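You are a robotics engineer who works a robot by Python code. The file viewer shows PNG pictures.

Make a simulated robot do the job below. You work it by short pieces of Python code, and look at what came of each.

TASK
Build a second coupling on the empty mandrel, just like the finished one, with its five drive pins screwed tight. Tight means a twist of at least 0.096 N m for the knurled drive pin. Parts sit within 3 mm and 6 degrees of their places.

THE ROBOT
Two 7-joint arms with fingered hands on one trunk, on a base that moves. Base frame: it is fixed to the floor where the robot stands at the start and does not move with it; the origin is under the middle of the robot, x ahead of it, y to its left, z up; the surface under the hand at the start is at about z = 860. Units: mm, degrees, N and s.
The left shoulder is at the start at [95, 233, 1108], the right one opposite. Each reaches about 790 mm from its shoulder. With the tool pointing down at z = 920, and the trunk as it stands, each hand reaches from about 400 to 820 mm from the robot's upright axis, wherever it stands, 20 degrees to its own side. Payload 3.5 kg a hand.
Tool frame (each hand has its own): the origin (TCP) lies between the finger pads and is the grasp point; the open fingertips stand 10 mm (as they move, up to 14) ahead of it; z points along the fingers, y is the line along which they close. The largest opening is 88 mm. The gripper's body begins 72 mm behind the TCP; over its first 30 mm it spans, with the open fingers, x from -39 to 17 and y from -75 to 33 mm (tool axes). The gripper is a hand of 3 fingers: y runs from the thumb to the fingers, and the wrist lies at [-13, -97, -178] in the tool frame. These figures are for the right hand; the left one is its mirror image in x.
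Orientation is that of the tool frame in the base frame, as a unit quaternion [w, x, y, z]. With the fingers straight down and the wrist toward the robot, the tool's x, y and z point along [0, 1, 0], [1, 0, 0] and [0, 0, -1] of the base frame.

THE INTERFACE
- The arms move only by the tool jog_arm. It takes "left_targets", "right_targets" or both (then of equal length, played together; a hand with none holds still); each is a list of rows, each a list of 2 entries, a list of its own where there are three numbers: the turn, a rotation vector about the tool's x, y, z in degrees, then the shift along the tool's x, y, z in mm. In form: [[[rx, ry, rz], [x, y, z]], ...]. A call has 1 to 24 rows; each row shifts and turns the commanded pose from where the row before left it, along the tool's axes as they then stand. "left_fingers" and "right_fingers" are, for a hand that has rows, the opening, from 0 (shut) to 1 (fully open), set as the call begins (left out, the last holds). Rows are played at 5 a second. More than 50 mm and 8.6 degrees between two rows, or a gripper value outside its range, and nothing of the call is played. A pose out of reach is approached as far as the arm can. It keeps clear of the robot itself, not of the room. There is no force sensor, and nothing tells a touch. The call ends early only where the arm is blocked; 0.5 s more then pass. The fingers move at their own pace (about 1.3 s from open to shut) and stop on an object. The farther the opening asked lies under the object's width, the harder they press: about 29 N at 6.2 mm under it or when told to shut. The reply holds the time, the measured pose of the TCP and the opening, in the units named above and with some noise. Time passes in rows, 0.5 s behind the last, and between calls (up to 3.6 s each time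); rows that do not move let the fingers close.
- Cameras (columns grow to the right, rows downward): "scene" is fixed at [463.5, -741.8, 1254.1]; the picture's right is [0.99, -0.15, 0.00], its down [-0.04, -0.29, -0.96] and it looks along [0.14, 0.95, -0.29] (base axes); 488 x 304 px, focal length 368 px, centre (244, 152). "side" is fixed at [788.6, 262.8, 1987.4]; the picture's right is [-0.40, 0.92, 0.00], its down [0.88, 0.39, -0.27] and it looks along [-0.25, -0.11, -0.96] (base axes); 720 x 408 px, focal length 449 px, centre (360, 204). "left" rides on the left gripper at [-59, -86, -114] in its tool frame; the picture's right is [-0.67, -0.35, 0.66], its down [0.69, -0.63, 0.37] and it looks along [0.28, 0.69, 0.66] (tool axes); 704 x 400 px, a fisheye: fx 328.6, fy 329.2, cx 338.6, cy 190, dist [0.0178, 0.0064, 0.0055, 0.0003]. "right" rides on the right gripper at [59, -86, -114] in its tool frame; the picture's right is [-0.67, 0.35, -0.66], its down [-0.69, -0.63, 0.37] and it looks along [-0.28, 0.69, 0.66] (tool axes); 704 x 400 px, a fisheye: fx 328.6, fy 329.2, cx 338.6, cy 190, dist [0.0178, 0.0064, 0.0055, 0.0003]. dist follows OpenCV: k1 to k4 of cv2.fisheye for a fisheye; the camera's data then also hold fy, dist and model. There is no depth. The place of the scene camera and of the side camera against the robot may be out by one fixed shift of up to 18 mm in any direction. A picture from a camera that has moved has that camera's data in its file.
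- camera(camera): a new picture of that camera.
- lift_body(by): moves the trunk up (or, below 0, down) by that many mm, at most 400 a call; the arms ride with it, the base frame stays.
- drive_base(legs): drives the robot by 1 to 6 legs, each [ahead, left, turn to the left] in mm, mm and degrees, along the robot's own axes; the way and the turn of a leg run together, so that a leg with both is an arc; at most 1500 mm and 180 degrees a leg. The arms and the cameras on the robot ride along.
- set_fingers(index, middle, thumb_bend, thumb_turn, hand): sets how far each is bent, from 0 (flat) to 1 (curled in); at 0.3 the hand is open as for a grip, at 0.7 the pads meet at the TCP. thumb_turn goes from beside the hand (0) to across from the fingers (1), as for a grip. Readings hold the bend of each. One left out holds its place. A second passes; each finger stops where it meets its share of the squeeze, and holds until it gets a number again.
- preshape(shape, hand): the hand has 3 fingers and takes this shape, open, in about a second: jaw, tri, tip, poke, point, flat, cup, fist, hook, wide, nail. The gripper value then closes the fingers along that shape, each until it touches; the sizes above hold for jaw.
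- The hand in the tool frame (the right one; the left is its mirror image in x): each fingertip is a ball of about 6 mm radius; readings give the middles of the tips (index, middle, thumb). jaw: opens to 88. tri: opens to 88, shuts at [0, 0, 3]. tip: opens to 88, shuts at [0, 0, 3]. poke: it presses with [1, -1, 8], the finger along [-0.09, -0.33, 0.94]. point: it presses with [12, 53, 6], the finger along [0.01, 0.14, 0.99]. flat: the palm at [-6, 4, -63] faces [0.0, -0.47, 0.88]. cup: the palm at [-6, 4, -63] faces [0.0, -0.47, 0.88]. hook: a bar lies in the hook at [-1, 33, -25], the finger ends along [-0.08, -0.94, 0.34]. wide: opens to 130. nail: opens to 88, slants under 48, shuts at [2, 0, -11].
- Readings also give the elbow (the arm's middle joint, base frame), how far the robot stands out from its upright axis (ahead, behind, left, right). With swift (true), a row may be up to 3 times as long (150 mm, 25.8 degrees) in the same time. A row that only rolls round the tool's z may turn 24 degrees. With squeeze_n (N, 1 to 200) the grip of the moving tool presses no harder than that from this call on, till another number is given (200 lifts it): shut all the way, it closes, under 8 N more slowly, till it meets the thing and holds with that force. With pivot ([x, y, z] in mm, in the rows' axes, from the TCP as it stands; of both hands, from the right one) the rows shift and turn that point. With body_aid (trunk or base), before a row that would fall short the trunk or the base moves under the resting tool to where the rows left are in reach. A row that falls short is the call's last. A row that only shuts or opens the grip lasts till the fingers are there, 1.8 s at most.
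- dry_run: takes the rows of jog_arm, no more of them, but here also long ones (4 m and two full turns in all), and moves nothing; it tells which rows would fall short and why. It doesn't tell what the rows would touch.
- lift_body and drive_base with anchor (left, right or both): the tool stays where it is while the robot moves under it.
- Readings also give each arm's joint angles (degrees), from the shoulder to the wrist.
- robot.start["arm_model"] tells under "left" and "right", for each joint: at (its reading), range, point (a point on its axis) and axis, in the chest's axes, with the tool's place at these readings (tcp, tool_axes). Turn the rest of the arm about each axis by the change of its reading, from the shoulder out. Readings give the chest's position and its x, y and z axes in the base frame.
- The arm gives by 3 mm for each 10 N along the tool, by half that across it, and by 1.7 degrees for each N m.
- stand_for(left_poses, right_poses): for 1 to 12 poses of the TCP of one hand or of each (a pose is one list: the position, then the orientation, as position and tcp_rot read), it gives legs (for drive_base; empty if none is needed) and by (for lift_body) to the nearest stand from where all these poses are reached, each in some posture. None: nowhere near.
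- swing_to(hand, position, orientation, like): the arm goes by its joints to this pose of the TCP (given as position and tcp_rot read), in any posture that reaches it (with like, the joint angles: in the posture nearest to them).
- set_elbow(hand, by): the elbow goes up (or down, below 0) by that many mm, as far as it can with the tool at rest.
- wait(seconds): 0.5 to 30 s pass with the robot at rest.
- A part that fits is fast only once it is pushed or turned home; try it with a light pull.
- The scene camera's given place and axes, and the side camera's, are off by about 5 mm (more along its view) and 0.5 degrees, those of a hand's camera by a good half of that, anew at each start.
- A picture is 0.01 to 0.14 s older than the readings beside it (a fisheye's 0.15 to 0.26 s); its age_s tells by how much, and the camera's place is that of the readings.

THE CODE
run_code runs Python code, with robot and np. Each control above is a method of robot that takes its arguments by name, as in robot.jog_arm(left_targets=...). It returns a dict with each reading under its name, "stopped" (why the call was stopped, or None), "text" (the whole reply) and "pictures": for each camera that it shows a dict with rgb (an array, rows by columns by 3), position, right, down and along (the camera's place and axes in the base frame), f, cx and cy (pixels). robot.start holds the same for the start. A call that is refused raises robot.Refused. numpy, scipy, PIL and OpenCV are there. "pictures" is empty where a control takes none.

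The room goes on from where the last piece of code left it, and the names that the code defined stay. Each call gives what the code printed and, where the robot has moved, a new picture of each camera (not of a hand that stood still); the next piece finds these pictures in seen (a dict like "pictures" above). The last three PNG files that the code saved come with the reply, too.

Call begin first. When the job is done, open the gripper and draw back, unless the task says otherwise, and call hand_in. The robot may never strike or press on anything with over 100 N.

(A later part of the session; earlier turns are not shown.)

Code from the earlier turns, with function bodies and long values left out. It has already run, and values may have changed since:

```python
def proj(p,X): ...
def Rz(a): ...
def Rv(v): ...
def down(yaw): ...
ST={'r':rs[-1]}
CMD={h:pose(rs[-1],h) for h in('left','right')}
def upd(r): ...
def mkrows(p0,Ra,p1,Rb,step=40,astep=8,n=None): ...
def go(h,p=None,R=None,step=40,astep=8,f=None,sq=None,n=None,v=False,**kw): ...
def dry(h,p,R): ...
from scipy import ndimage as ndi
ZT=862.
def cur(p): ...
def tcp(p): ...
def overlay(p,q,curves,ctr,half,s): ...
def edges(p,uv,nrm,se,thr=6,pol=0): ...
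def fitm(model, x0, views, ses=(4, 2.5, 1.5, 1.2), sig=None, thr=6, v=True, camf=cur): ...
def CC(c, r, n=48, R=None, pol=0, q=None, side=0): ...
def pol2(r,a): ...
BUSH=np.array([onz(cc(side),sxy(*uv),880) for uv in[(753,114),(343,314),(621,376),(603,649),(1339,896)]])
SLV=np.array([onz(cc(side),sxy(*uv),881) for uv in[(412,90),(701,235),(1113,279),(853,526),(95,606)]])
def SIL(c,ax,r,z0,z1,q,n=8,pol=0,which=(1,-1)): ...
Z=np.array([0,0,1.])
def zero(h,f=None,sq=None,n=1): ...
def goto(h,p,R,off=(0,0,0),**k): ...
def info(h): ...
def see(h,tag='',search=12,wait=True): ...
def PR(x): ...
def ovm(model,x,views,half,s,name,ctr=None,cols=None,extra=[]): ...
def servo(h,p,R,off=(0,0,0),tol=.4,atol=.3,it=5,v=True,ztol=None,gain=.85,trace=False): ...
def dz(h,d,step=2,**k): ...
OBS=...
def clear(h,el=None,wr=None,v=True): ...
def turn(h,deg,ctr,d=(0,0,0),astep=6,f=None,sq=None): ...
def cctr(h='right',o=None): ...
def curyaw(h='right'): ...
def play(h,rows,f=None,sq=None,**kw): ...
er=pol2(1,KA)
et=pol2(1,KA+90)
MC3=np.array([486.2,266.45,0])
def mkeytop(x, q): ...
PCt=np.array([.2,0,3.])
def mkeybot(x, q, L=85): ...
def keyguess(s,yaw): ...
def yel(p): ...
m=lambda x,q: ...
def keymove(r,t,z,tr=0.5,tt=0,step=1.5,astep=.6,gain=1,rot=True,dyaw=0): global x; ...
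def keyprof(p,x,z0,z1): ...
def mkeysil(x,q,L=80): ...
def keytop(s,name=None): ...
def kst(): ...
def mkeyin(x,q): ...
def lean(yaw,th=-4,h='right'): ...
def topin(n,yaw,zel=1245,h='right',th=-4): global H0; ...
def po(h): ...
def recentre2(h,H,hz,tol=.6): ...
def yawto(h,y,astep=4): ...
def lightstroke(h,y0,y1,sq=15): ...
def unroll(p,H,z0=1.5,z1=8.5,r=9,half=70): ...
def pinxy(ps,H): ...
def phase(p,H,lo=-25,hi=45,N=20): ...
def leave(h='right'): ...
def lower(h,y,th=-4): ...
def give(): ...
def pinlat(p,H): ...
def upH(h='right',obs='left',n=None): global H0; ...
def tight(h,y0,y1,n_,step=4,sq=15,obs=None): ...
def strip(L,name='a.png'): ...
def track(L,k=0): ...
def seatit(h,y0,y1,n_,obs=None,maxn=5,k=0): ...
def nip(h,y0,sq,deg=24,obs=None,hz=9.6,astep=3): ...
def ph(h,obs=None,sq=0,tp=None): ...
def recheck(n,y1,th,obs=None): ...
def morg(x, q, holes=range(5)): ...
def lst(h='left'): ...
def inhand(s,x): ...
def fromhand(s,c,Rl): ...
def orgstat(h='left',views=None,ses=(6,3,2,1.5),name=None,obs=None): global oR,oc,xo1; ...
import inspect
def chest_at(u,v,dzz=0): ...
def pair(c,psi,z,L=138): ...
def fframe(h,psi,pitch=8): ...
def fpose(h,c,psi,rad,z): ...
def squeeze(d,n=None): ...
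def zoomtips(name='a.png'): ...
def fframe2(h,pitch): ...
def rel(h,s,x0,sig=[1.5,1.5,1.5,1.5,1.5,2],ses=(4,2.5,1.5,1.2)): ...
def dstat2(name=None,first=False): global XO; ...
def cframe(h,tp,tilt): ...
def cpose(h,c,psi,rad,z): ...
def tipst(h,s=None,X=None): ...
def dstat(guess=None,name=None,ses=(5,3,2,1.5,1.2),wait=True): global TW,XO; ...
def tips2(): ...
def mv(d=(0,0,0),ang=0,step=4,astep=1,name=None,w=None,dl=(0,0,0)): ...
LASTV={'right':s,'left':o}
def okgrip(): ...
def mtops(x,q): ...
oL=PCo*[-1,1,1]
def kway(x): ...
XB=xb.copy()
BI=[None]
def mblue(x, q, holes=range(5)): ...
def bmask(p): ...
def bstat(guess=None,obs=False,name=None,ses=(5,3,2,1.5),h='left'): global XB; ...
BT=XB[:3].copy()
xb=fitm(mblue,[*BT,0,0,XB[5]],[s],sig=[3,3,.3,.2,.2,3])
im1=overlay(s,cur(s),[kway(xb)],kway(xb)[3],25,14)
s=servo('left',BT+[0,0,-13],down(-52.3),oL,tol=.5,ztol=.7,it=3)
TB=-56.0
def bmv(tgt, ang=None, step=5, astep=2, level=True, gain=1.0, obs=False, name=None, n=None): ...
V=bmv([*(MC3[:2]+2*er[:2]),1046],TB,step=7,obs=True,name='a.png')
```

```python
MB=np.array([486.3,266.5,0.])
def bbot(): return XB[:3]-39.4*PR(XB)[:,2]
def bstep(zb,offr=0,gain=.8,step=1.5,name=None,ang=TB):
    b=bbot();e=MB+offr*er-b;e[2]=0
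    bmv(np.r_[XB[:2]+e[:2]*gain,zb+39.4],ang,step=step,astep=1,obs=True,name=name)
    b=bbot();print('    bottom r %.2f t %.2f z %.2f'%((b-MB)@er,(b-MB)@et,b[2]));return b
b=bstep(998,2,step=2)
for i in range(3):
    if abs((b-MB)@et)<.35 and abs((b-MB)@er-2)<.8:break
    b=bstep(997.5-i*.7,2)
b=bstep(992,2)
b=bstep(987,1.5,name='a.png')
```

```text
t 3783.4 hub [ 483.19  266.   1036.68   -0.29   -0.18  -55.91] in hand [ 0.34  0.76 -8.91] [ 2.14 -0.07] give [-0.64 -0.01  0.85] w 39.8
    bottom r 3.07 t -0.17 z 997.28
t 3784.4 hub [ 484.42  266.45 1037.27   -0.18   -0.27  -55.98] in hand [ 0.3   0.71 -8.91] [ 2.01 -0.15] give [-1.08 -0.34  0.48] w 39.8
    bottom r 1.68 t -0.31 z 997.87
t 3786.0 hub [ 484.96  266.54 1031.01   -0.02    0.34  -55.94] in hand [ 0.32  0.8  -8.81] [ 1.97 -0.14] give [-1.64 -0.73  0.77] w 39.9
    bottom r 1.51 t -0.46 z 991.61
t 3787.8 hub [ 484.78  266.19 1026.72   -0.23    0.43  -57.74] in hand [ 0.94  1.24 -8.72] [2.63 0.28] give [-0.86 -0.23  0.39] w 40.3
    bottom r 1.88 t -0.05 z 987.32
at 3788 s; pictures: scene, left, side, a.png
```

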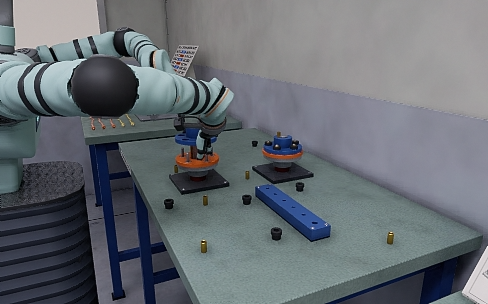

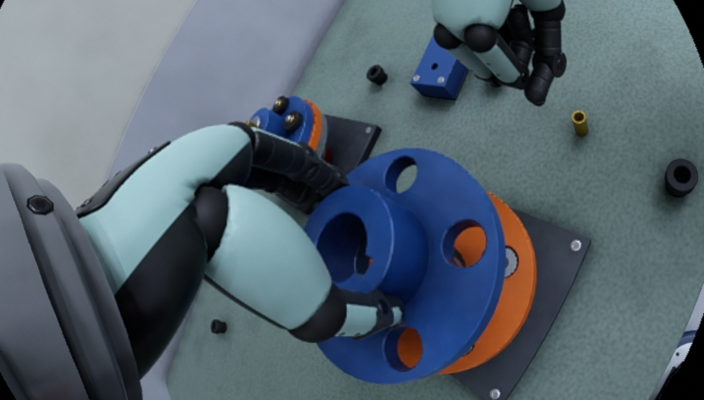

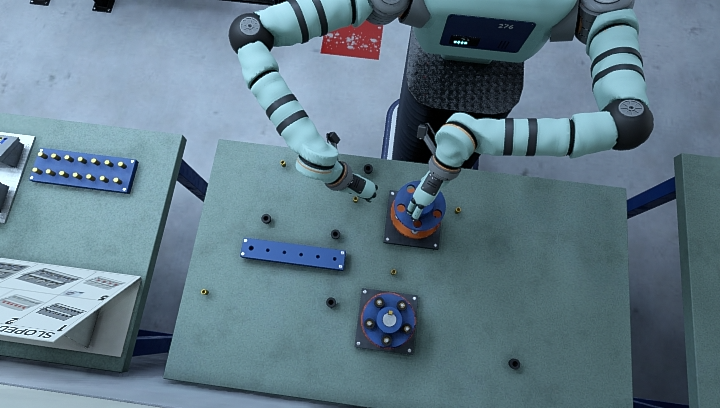

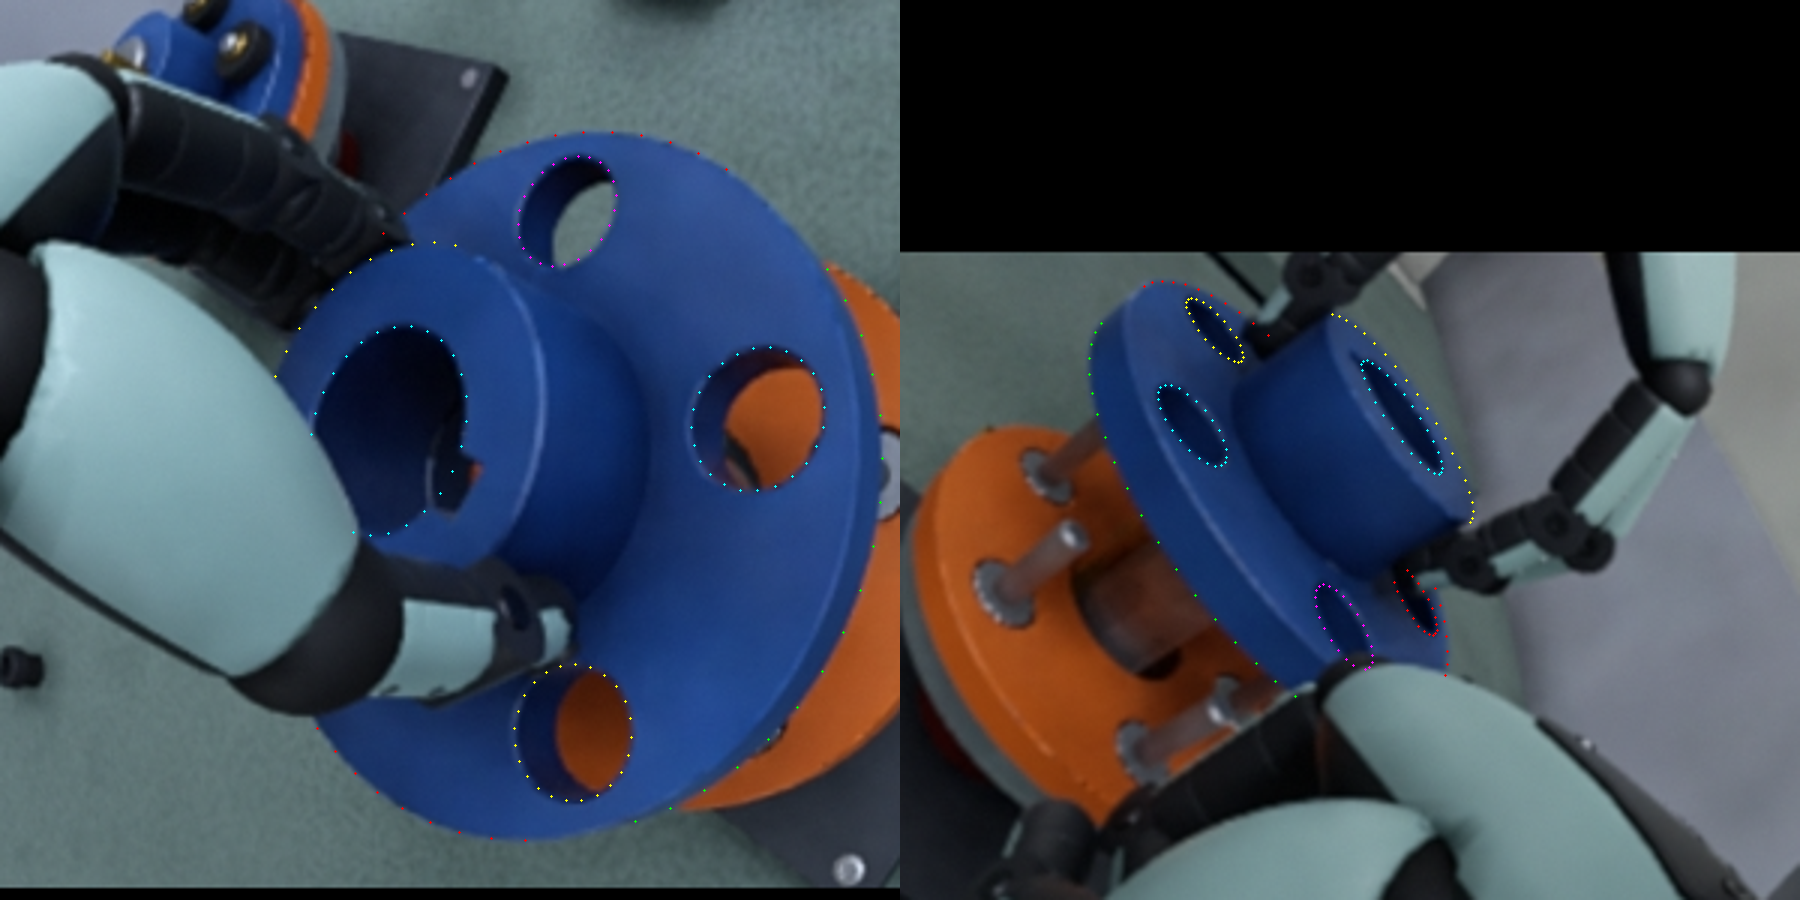

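```python
b=bstep(984.5,0,gain=.9)
for i in range(3):
    if np.linalg.norm((b-MB)[:2])<.45 and abs(XB[5]-TB)<.8:break
    b=bstep(984-i*.4,0)
for z in(980,976.5,972,966):
    b=bstep(z,0,gain=.6,name='a.png')
    if b[2]-z>1.8:print('held up');break
```

```text
t 3789.3 hub [ 485.54  266.27 1024.05    0.87   -0.06  -55.7 ] in hand [ 0.37  1.09 -8.66] [1.45 0.16] give [-0.19 -0.4   0.15] w 40.4
    bottom r 0.58 t -0.54 z 984.65
t 3790.3 hub [ 486.    265.28 1023.88    1.87   -0.49  -54.54] in hand [-0.52  0.74 -8.7 ] [-0.08  0.15] give [-0.57 -0.55 -0.32] w 40.4
    bottom r -0.05 t -0.05 z 984.50
t 3791.6 hub [ 486.28  265.55 1023.01    0.15   -0.01  -57.21] in hand [-0.13  0.82 -8.66] [0.25 0.04] give [-0.71 -0.5  -0.36] w 40.2
    bottom r 0.25 t 0.81 z 983.61
t 3792.8 hub [ 486.29  266.69 1021.96   -0.35    0.01  -55.95] in hand [-0.07  0.84 -8.61] [ 0.77 -0.02] give [-0.68 -0.92  0.23] w 40.2
    bottom r 0.04 t 0.05 z 982.56
t 3794.1 hub [ 486.55  266.79 1019.08   -0.41   -0.01  -55.38] in hand [-0.07  0.76 -8.58] [ 0.81 -0.05] give [-1.01 -0.94  0.51] w 40.0
    bottom r -0.25 t 0.06 z 979.68
t 3795.6 hub [ 486.45  266.8  1016.45   -0.48    0.2   -55.57] in hand [-0.11  0.8  -8.53] [ 1.42 -0.01] give [-1.02 -1.04 -0.08] w 40.0
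    bottom r -0.00 t 0.03 z 977.05
t 3797.2 hub [ 486.41  266.41 1010.2     0.06    0.31  -55.82] in hand [-0.19  0.67 -8.36] [1.43 0.26] give [-1.13 -0.71  0.94] w 40.0
    bottom r 0.11 t 0.01 z 970.80
t 3798.7 hub [ 486.13  266.84 1006.37   -0.75   -0.01  -55.73] in hand [-0.22  0.71 -8.22] [2.18 0.17] give [-0.76 -1.15 -0.17] w 40.0
    bottom r 0.21 t 0.12 z 966.97
at 3799 s; pictures: scene, left, side, a.png
```

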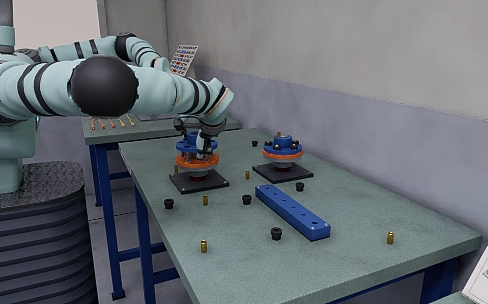

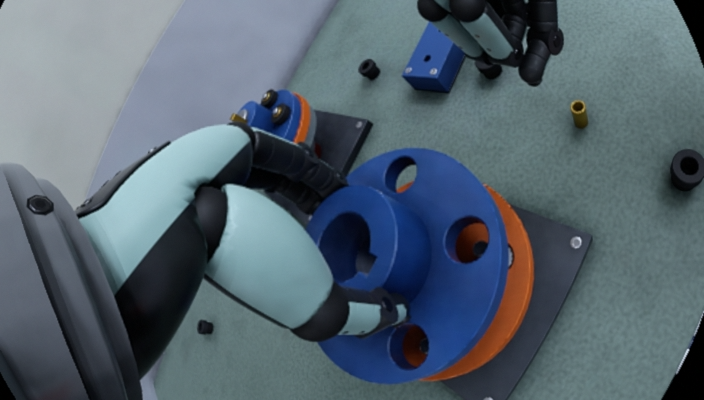

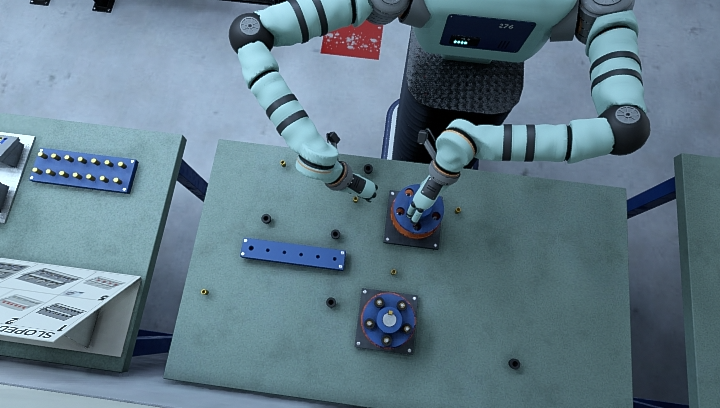

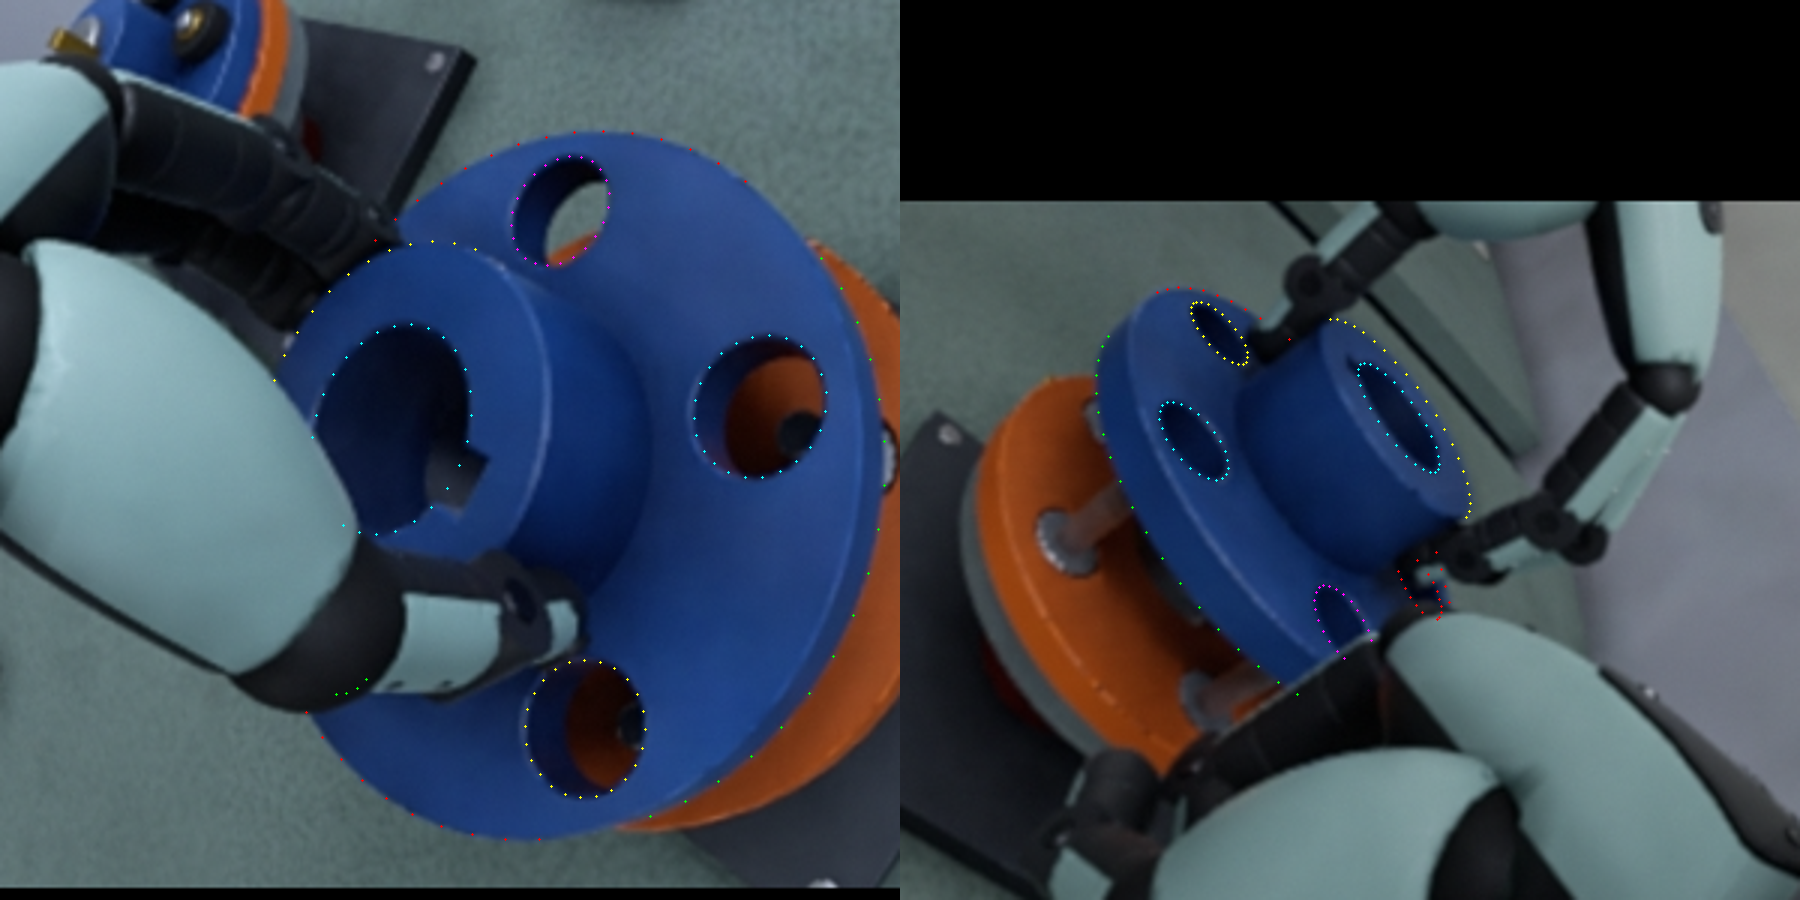

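```python
for z in(960,953,946,940):
    dz('left',z-bbot()[2],1.5);bstat(obs=True);b=bbot();print('    bottom r %.2f t %.2f z %.2f'%((b-MB)@er,(b-MB)@et,b[2]))
    if b[2]-z>2:print('held up');break
V=bstat(obs=True,name='a.png')
```

```text
t 3800.8 hub [486.12 266.7  997.85  -0.68   0.04 -56.16] in hand [-0.12  0.81 -7.83] [2.14 0.27] give [-0.65 -0.92  1.  ] w 40.0
    bottom r 0.27 t 0.20 z 958.45
t 3802.4 hub [486.1  266.61 992.65  -0.53  -0.06 -56.28] in hand [-0.1   0.84 -7.64] [1.99 0.19] give [-0.6  -0.8   0.55] w 40.0
    bottom r 0.22 t 0.20 z 953.25
t 3804.2 hub [486.2  266.39 985.87   0.04   0.02 -56.46] in hand [-0.1   0.66 -7.54] [1.47 0.28] give [-0.85 -0.56 -0.02] w 40.0
    bottom r 0.14 t 0.04 z 946.47
t 3805.8 hub [486.13 266.46 978.83  -0.01  -0.12 -57.43] in hand [-0.23  0.88 -7.29] [1.47 0.18] give [-0.59 -0.78  0.3 ] w 39.6
    bottom r 0.09 t 0.01 z 939.43
t 3806.3 hub [486.14 266.47 978.81  -0.02  -0.09 -57.4 ] in hand [-0.22  0.89 -7.27] [1.48 0.21] give [-0.59 -0.78  0.3 ] w 39.6
at 3806 s; pictures: scene, left, side, a.png
```

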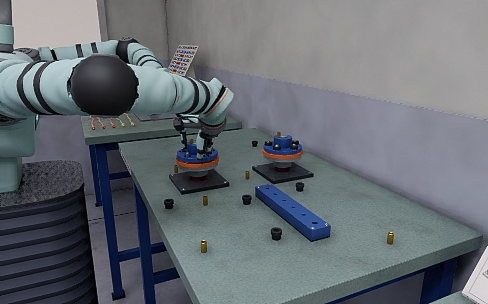

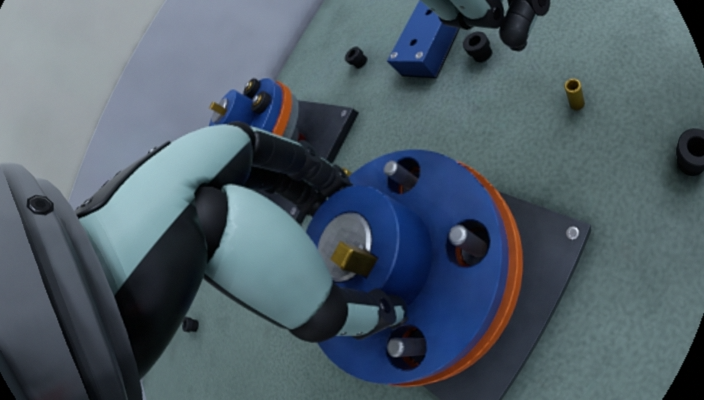

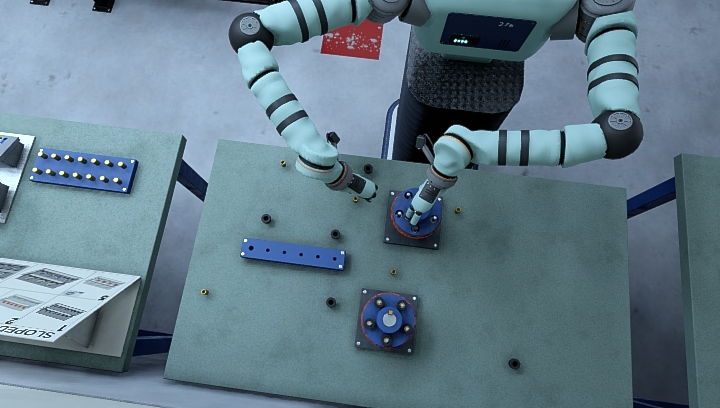

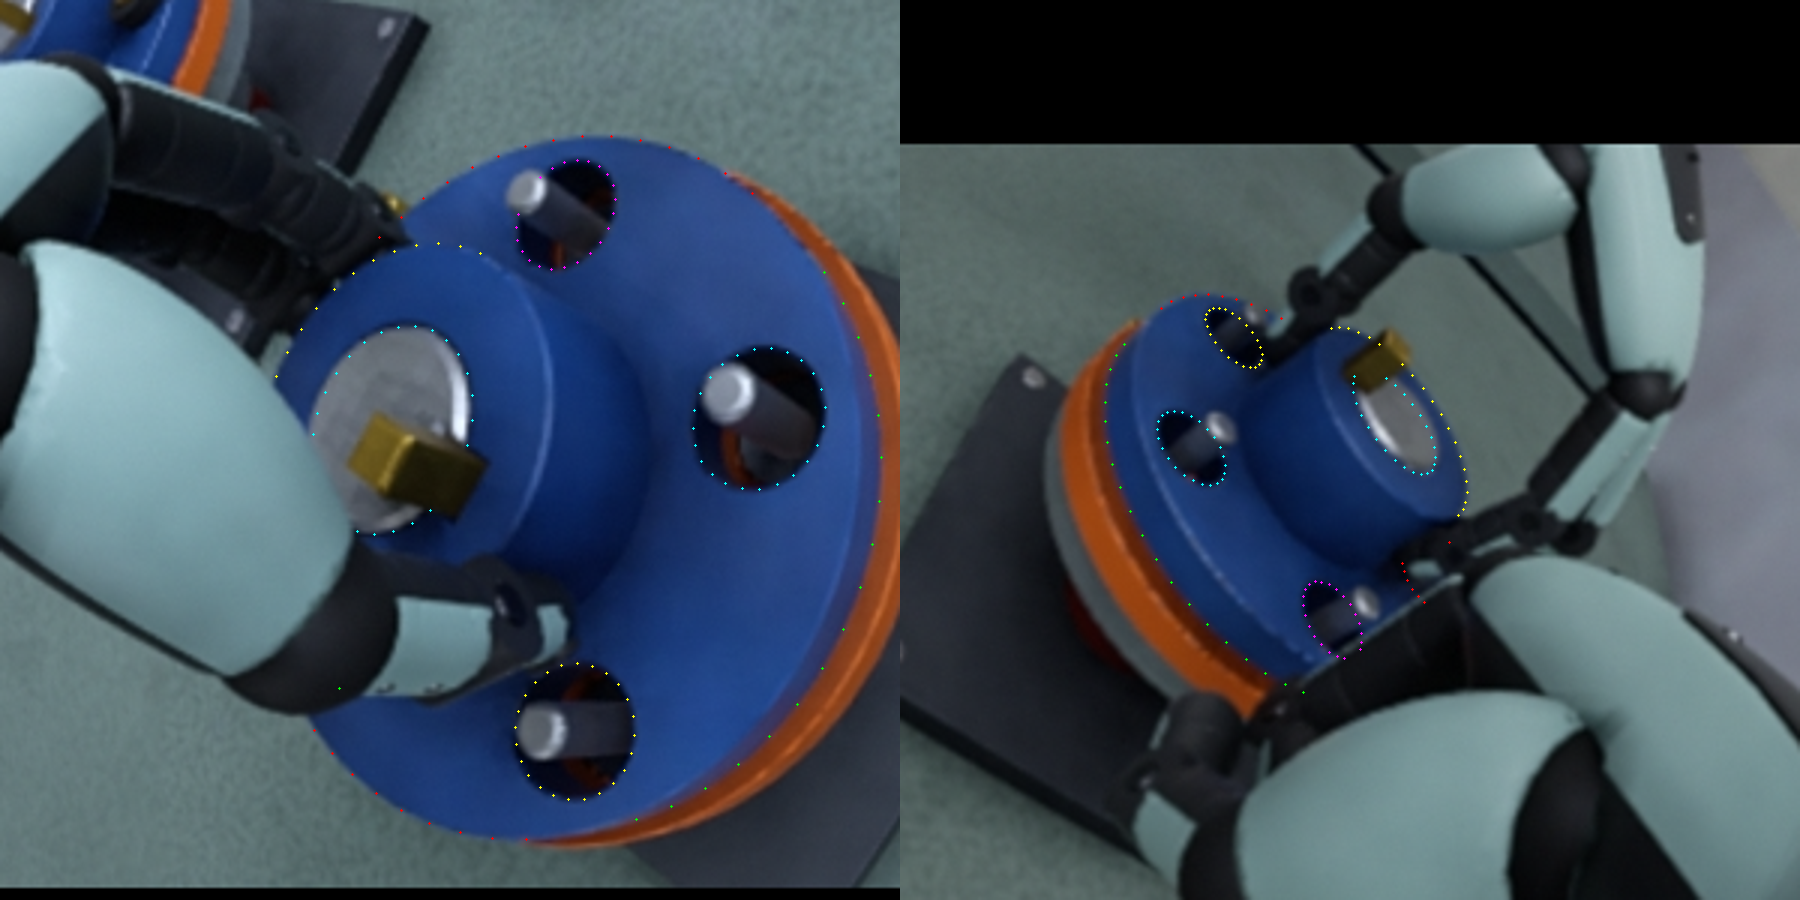

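```python
def pinsvs(V):
    xp=fitm(mtops,[486.3,266.5,925.6,TB],V,ses=(4,2,1.5),sig=[.5,.5,.3,2],v=False);print('   pins',xp,'blue-pins %.2f'%(XB[5]-xp[3]));return xp
xp=pinsvs(V)
for i in range(3):
    d=xp[3]-XB[5]
    if abs(d)<.3:break
    a,Ra=tcp(V[0]);turn('left',d,XB[:3]+CMD['left'][0]-a,astep=.5);V=bstat(obs=True);xp=pinsvs(V)
dz('left',-5,1);V=bstat(obs=True);xp=pinsvs(V)
dz('left',-2.5,1);V=bstat(obs=True,name='a.png');xp=pinsvs(V)
```

```text
pins [486.06 266.5  925.87 -55.87] blue-pins -1.54
t 3807.9 hub [486.01 266.53 978.63   0.12  -0.09 -55.45] in hand [-0.73  0.77 -7.22] [1.31 0.19] give [-0.65 -1.33  0.41] w 39.6
   pins [486.03 266.55 925.92 -55.98] blue-pins 0.54
t 3809.1 hub [485.98 266.54 978.78  -0.05  -0.25 -55.72] in hand [-0.55  0.87 -7.09] [1.5  0.26] give [-0.52 -1.18  0.14] w 39.9
   pins [486.05 266.6  925.93 -55.91] blue-pins 0.18
t 3810.7 hub [486.05 266.25 975.87   0.03   0.03 -56.47] in hand [-2.18  0.84 -5.91] [1.5  0.76] give [-0.82 -2.47 -3.17] w 36.5
   pins [485.9  266.45 925.92 -56.27] blue-pins -0.20
t 3812.2 hub [486.02 266.26 975.77  -0.05  -0.02 -58.16] in hand [-2.43  0.11 -5.89] [1.6  1.04] give [-1.59 -2.64 -5.6 ] w 33.8
   pins [486.22 266.24 925.89 -57.97] blue-pins -0.19
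at 3812 s; pictures: scene, left, side, a.png
```

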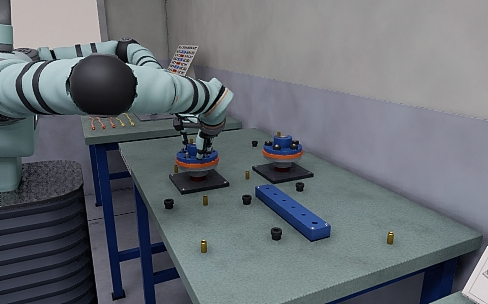

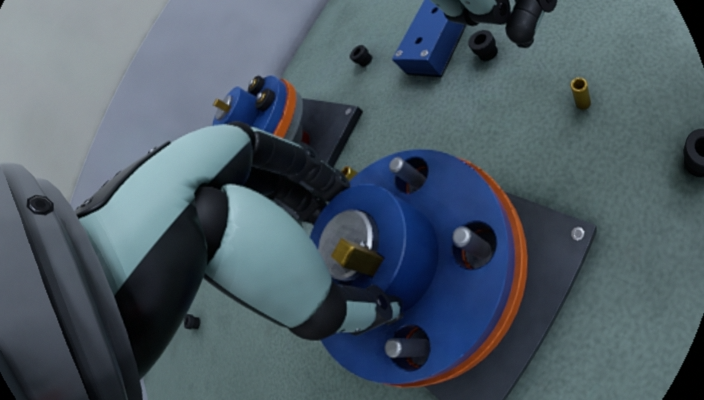

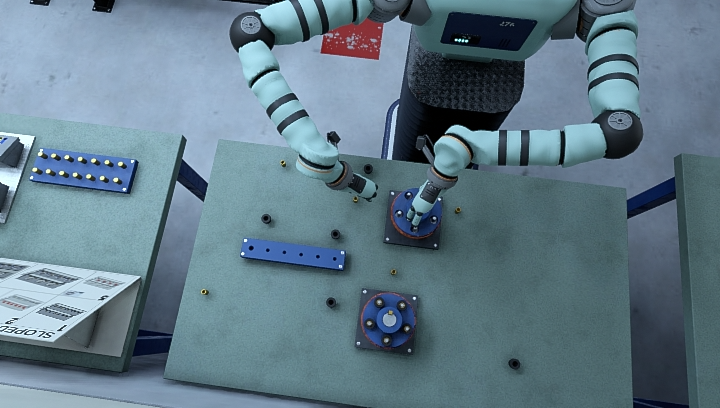

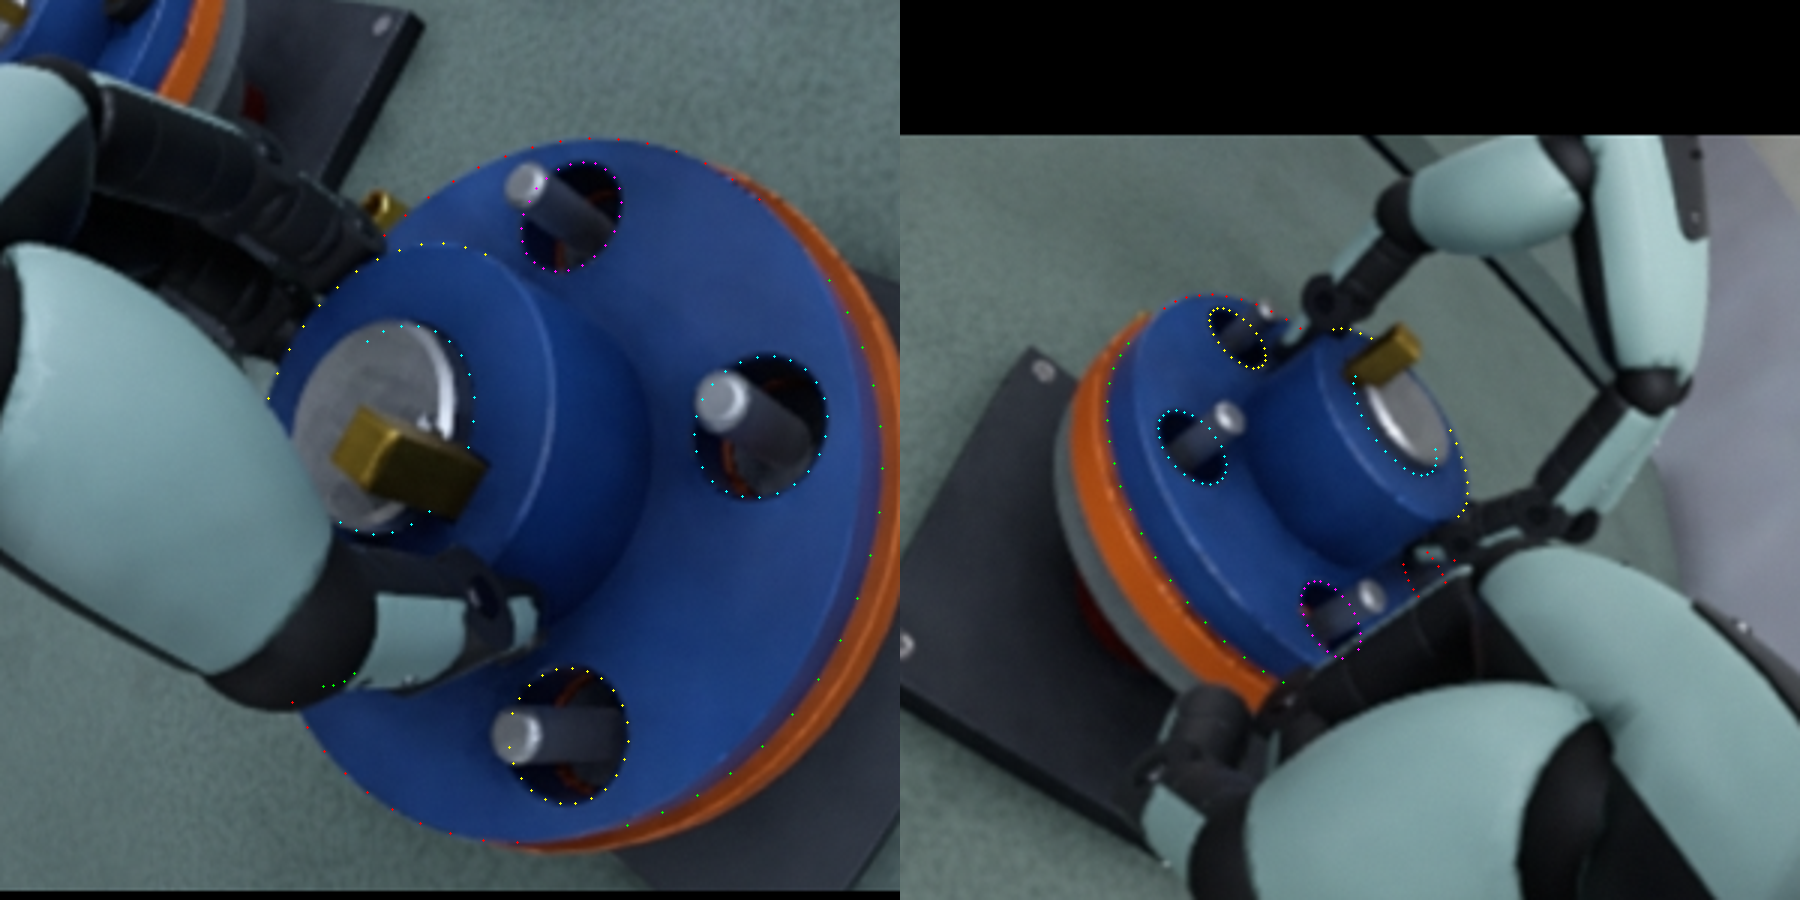

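```python
dz('left',2,1)
zero('left',.74,8,n=5);info('left')
dz('left',14,2);zero('left',.9,8,n=1);dz('left',45,6)
V=bstat(XB,obs=True);xp=pinsvs(V)
ovm(mblue,XB,V,130,3,'a.png',ctr=XB[:3]-[0,0,15])
```

```text
left w 67.3 tips [[-6.5, 38.3, 2.9], [6.6, 40.5, 3.8], [0.1, -39.5, 3.4]] q [104.4, 25.5, -89.4, 95.8, 79.8, -75.3, 101.2] elbow [278.8, 544.7, 1223.7]
t 3820.5 hub [485.95 266.32 975.88  -0.14  -0.13 -58.35] in hand [-1.29  1.27 48.75] [1.64 0.21] give [ 0.36 -0.32  0.7 ] w 79.2
   pins [486.   266.28 926.06 -57.72] blue-pins -0.63
at 3820 s; pictures: scene, left, side, a.png
```

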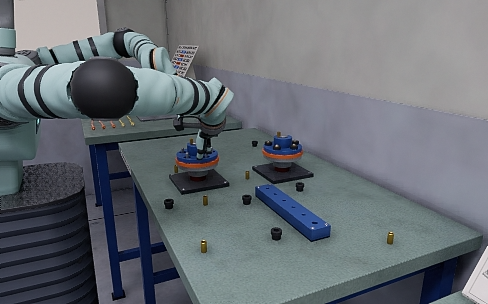

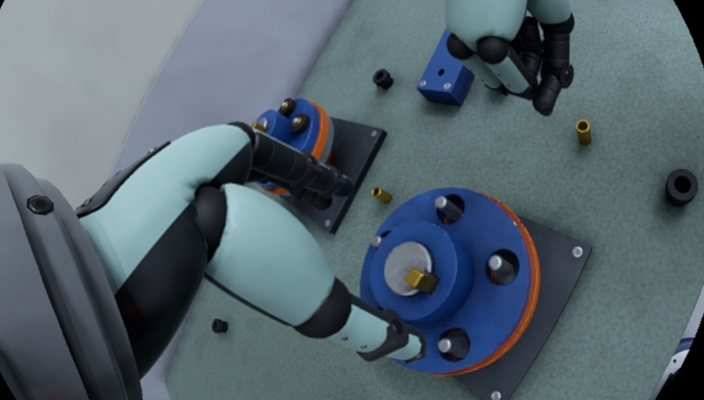

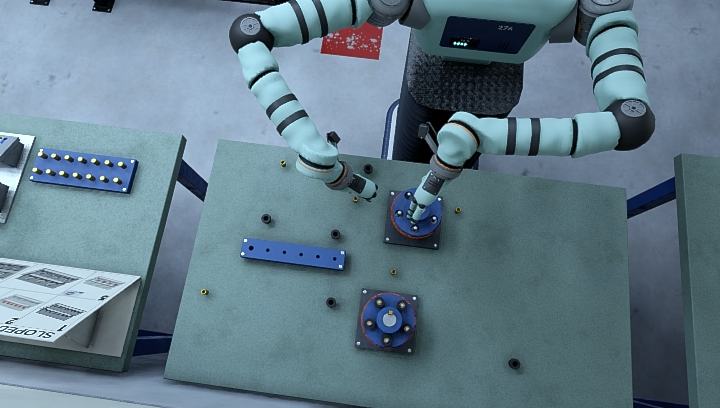

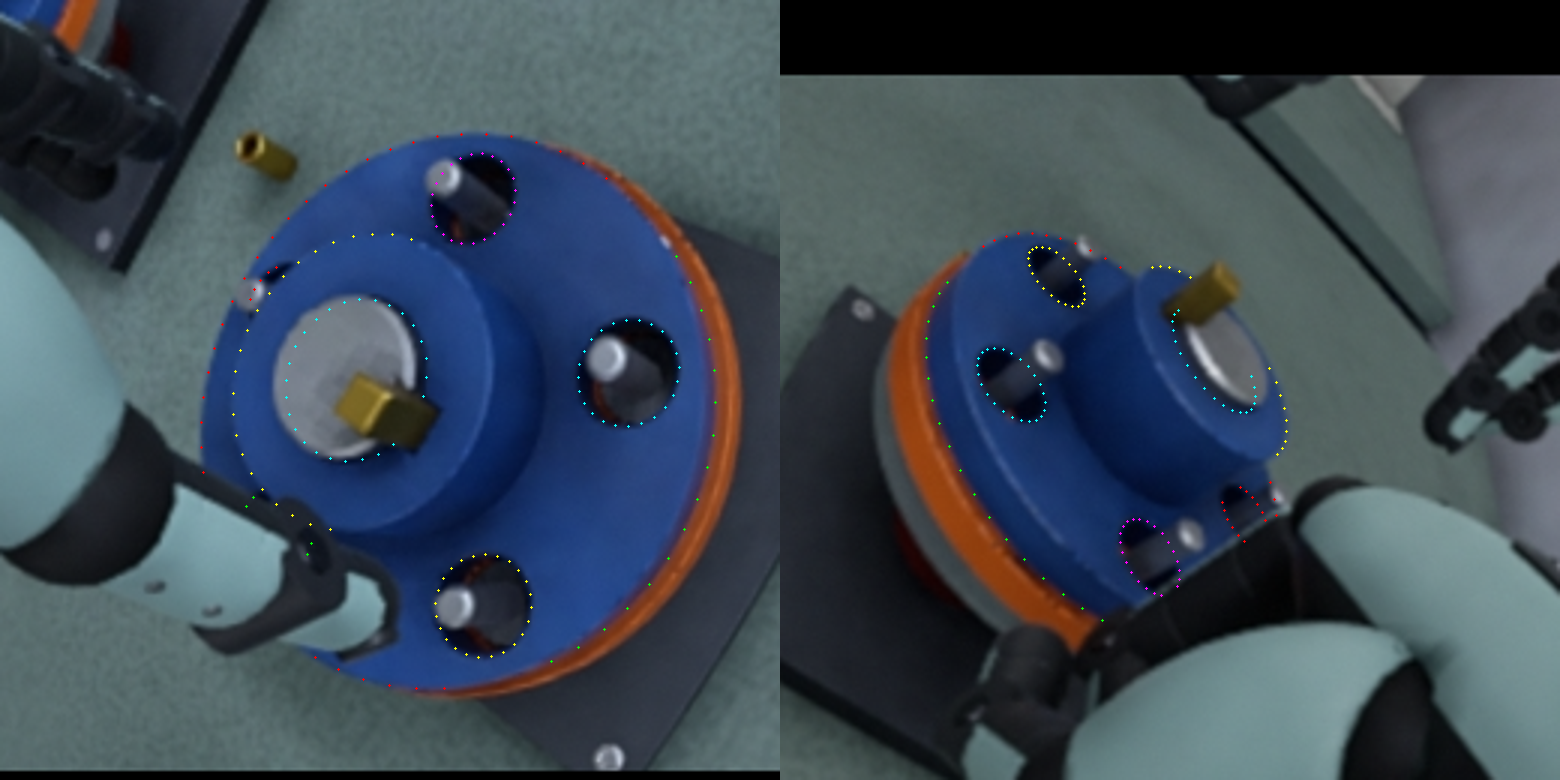

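```python
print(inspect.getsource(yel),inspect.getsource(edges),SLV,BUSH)
PA={5:0,1:1,2:2,3:3,4:4};XP=np.array([486.1,266.35,925.8,-57.8])
def pinxy(n): return XP[:3]*[1,1,0]+pol2(43.95,XP[3]+72*PA[n])
OBS['blue']=([486.1,266.35],28,976)
def ymask(p):
    a=p['rgb'].astype(float);b=(a[...,0]>a[...,2]*1.5+5)&(a[...,1]>a[...,2]*1.25+3)&(a[...,1]>a[...,0]*.6);p['ym']=ndi.binary_dilation(ndi.binary_opening(b),iterations=3);return p
def inmask(q,X,key):
    bm=q.get(key)
    if bm is None:return np.ones(len(X),bool)
    u=np.round(proj(q,X)).astype(int);ok=(u[:,0]>=0)&(u[:,0]<bm.shape[1])&(u[:,1]>=0)&(u[:,1]<bm.shape[0]);b=np.zeros(len(X),bool);b[ok]=bm[u[ok,1],u[ok,0]];return b
SR,SH=5.9,23.
def mslv(x,q):   # bottom centre, tilt
    R=PR(x);c=np.array(x[:3]);ax=R[:,2]
    m=[CC(c+.3*ax,SR-.1,24,R,q=q,side=1),CC(c+(SH-.3)*ax,SR-.1,24,R,q=q,side=-1),CC(c+SH*ax,4.3,16,R,q=q,side=1)]+SIL(c,ax,SR,1.5,21.5,q,11)
    return [(X,T_,pl,vis&inmask(q,X,'ym')) for X,T_,pl,vis in m]
def ot(h): return PCt*[1 if h=='right' else -1,1,1]
def travel(h,p,R,off,zs=1025,step=12):
    c=cctr(h,off);p=np.array(p,float)
    if c[2]<zs-2:go(h,CMD[h][0]+[0,0,zs-c[2]],step=10)
    t=dry(h,np.r_[p[:2],zs]-R@off,R);assert 'short' not in t,t
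    goto(h,np.r_[p[:2],zs],R,off,step=step,astep=4)
    if p[2]<zs:goto(h,p,R,off,step=10)
h='left';upd(robot.preshape(shape='tip',hand=h));zero(h,.33,5,n=4);info(h)
P=np.array([420.1,361.9,ZT]);travel(h,P+[0,0,23+30],down(12),ot(h))
s=ymask(servo(h,P+[0,0,23+25],down(12),ot(h),tol=1,ztol=1,it=2));clear(h)
xs=fitm(mslv,[*P,0,0],[s],sig=[3,3,.1,.1,.1]);ovm(mslv,xs,[s],40,10,'a.png',ctr=P+[0,0,12])
```

```text
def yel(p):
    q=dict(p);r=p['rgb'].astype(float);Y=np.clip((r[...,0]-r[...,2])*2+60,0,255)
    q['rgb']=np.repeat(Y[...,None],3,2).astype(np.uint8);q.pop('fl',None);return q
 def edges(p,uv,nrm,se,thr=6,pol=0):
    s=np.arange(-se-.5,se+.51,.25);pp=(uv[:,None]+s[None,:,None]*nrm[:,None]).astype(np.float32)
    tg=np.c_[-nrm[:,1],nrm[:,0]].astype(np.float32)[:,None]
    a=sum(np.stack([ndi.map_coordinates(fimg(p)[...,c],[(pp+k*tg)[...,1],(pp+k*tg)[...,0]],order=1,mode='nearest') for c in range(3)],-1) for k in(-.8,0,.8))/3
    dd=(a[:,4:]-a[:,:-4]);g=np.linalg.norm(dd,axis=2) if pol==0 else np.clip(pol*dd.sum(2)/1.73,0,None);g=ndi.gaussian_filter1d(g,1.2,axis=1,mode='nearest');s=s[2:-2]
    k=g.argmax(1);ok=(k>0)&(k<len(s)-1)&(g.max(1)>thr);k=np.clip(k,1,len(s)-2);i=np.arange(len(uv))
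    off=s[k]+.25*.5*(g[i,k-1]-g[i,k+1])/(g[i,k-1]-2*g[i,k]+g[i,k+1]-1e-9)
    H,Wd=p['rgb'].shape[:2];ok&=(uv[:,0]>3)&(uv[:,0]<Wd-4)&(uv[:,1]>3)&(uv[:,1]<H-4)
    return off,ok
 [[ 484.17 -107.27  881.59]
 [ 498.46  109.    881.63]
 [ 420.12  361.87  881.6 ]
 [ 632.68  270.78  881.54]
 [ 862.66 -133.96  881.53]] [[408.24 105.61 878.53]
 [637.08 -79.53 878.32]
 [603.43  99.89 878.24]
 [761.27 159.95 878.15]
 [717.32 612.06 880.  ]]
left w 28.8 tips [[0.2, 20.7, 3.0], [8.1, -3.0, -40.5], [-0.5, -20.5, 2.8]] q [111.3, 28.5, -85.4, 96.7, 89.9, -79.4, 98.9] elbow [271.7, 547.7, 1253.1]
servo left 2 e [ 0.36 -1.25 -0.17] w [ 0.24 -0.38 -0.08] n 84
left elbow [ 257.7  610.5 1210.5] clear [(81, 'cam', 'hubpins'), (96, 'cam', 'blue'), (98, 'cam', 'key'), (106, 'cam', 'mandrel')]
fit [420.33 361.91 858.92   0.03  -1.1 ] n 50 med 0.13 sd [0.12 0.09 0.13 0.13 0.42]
at 3833 s; pictures: scene, left, side, a.png
```

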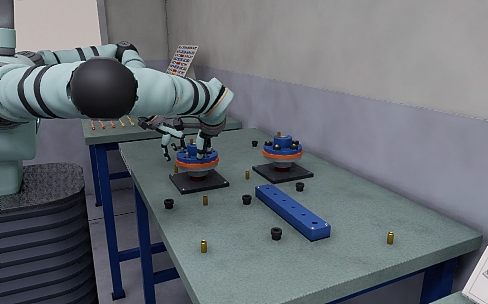

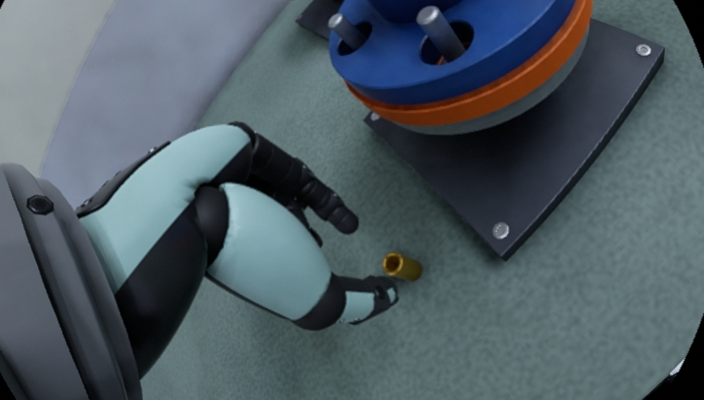

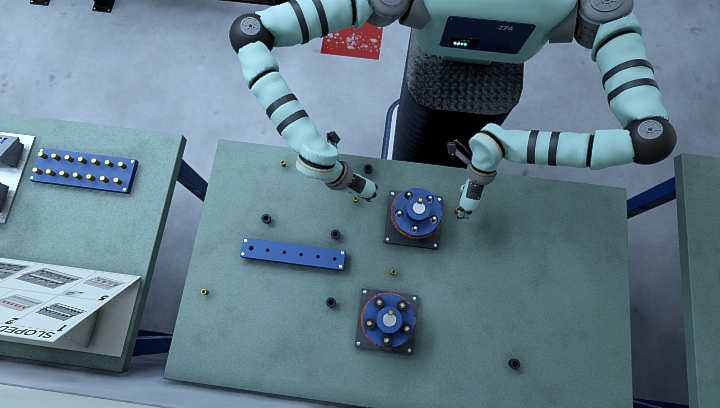

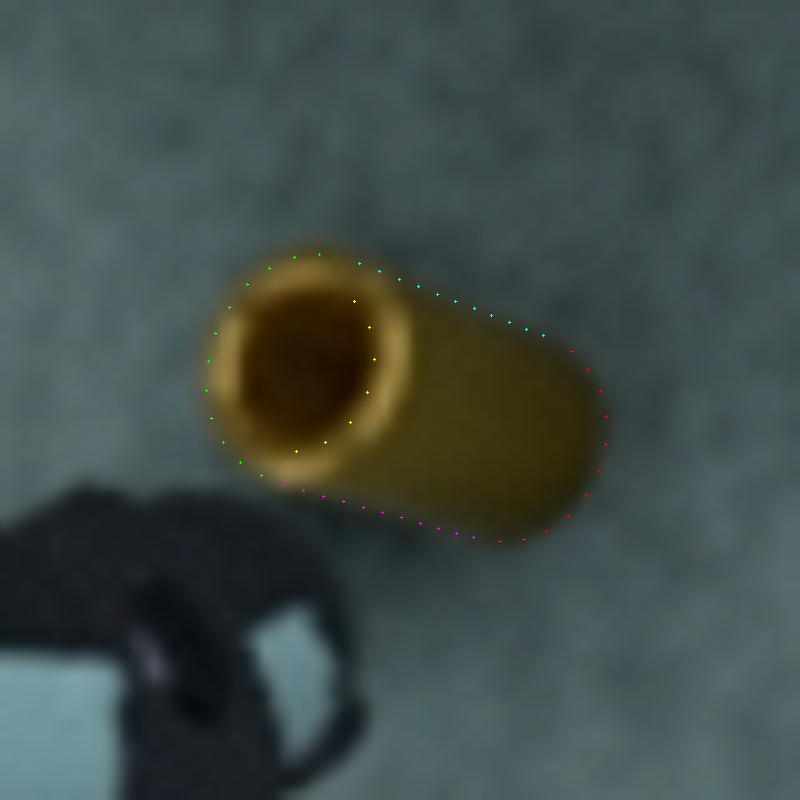

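```python
SI=[None];XS=None
def sstat(h,guess=None,obs=None,name=None,sig=None,ses=(4,2.5,1.5,1.2),model=None,mask=None):
    global XS
    model=model or mslv;mask=mask or ymask
    s=mask(see(h));V=[s]+([mask(see(obs,wait=False))] if obs else []);a,Ra=tcp(s)
    if guess is None:
        v=Ra@SI[0][1];w=np.degrees(np.cross(Z,v));guess=np.r_[a+Ra@SI[0][0],w[:2]]
    XS=fitm(model,guess,V,ses=ses,sig=sig or [2,2,.25,3,3],v=False,thr=5);SI[0]=(Ra.T@(XS[:3]-a),Ra.T@PR(XS)[:,2]);LASTV[h]=s
    print('t',ST['r']['clock'],'part',XS,'in hand',SI[0][0],np.degrees(SI[0][1][:2]),'give',CMD[h][0]-a,'w',ST['r'][h+'_gripper_width'],'n',s['n'])
    if name:ovm(model,XS,V,45,9,name,ctr=XS[:3]+[0,0,8])
    return V
P=np.r_[xs[:2]-[.2,0],ZT];DEP=3.5
dz(h,-15,3);servo(h,P+[0,0,23+8],down(12),ot(h),tol=.6,ztol=1,it=2)
dz(h,-11,2);s=servo(h,P+[0,0,23-DEP],down(12),ot(h),tol=.45,ztol=.5,it=4,gain=.75)
zero(h,.2,5,n=2);sstat(h,np.r_[P,0,0],name='a.png')
zero(h,0,6,n=8);info(h);sstat(h,np.r_[P,0,0])
dz(h,10,2);sstat(h);upd(robot.wait(seconds=4));sstat(h,name='b.png');info(h)
```

```text
servo left 2 e [ 0.19 -1.01  0.45] w [-0.15 -0.06  0.28] n 68
servo left 4 e [0.09 0.38 0.19] w [-0.4   0.09  0.27] n 59
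t 3845.6 part [421.13 362.7  857.6    0.47  -1.24] in hand [ 0.54  1.23 23.64] [ 0.16 -1.13] give [-1.33 -1.51  0.05] w 19.4 n 62
left w 10.0 tips [[-0.5, 10.1, 2.8], [7.0, -3.1, -45.1], [-0.6, -11.4, 1.7]] q [98.2, 35.4, -99.9, 114.8, 70.0, -86.6, 135.1] elbow [260.4, 603.5, 1187.6]
t 3848.5 part [420.59 362.89 858.85   1.8   -0.29] in hand [ 0.83  0.72 22.37] [-1.34 -0.47] give [-1.34 -1.52  0.07] w 10.0 n 65
t 3850.4 part [420.   363.25 868.63   2.06  -0.27] in hand [ 0.95  0.78 22.52] [-1.57 -0.56] give [-0.74 -1.74  0.14] w 10.0 n 70
t 3854.9 part [425.93 369.75 855.93  -1.78   4.05] in hand [ 5.88  7.96 35.21] [1.29 4.47] give [-0.71 -1.81  0.21] w 10.6 n 70
left w 10.6 tips [[-0.5, 10.1, 2.8], [7.0, -3.1, -45.1], [-0.7, -10.4, 2.3]] q [99.4, 36.0, -99.3, 115.6, 71.9, -87.3, 135.5] elbow [257.8, 604.5, 1195.4]
at 3855 s; pictures: scene, left, side, a.png, b.png
```

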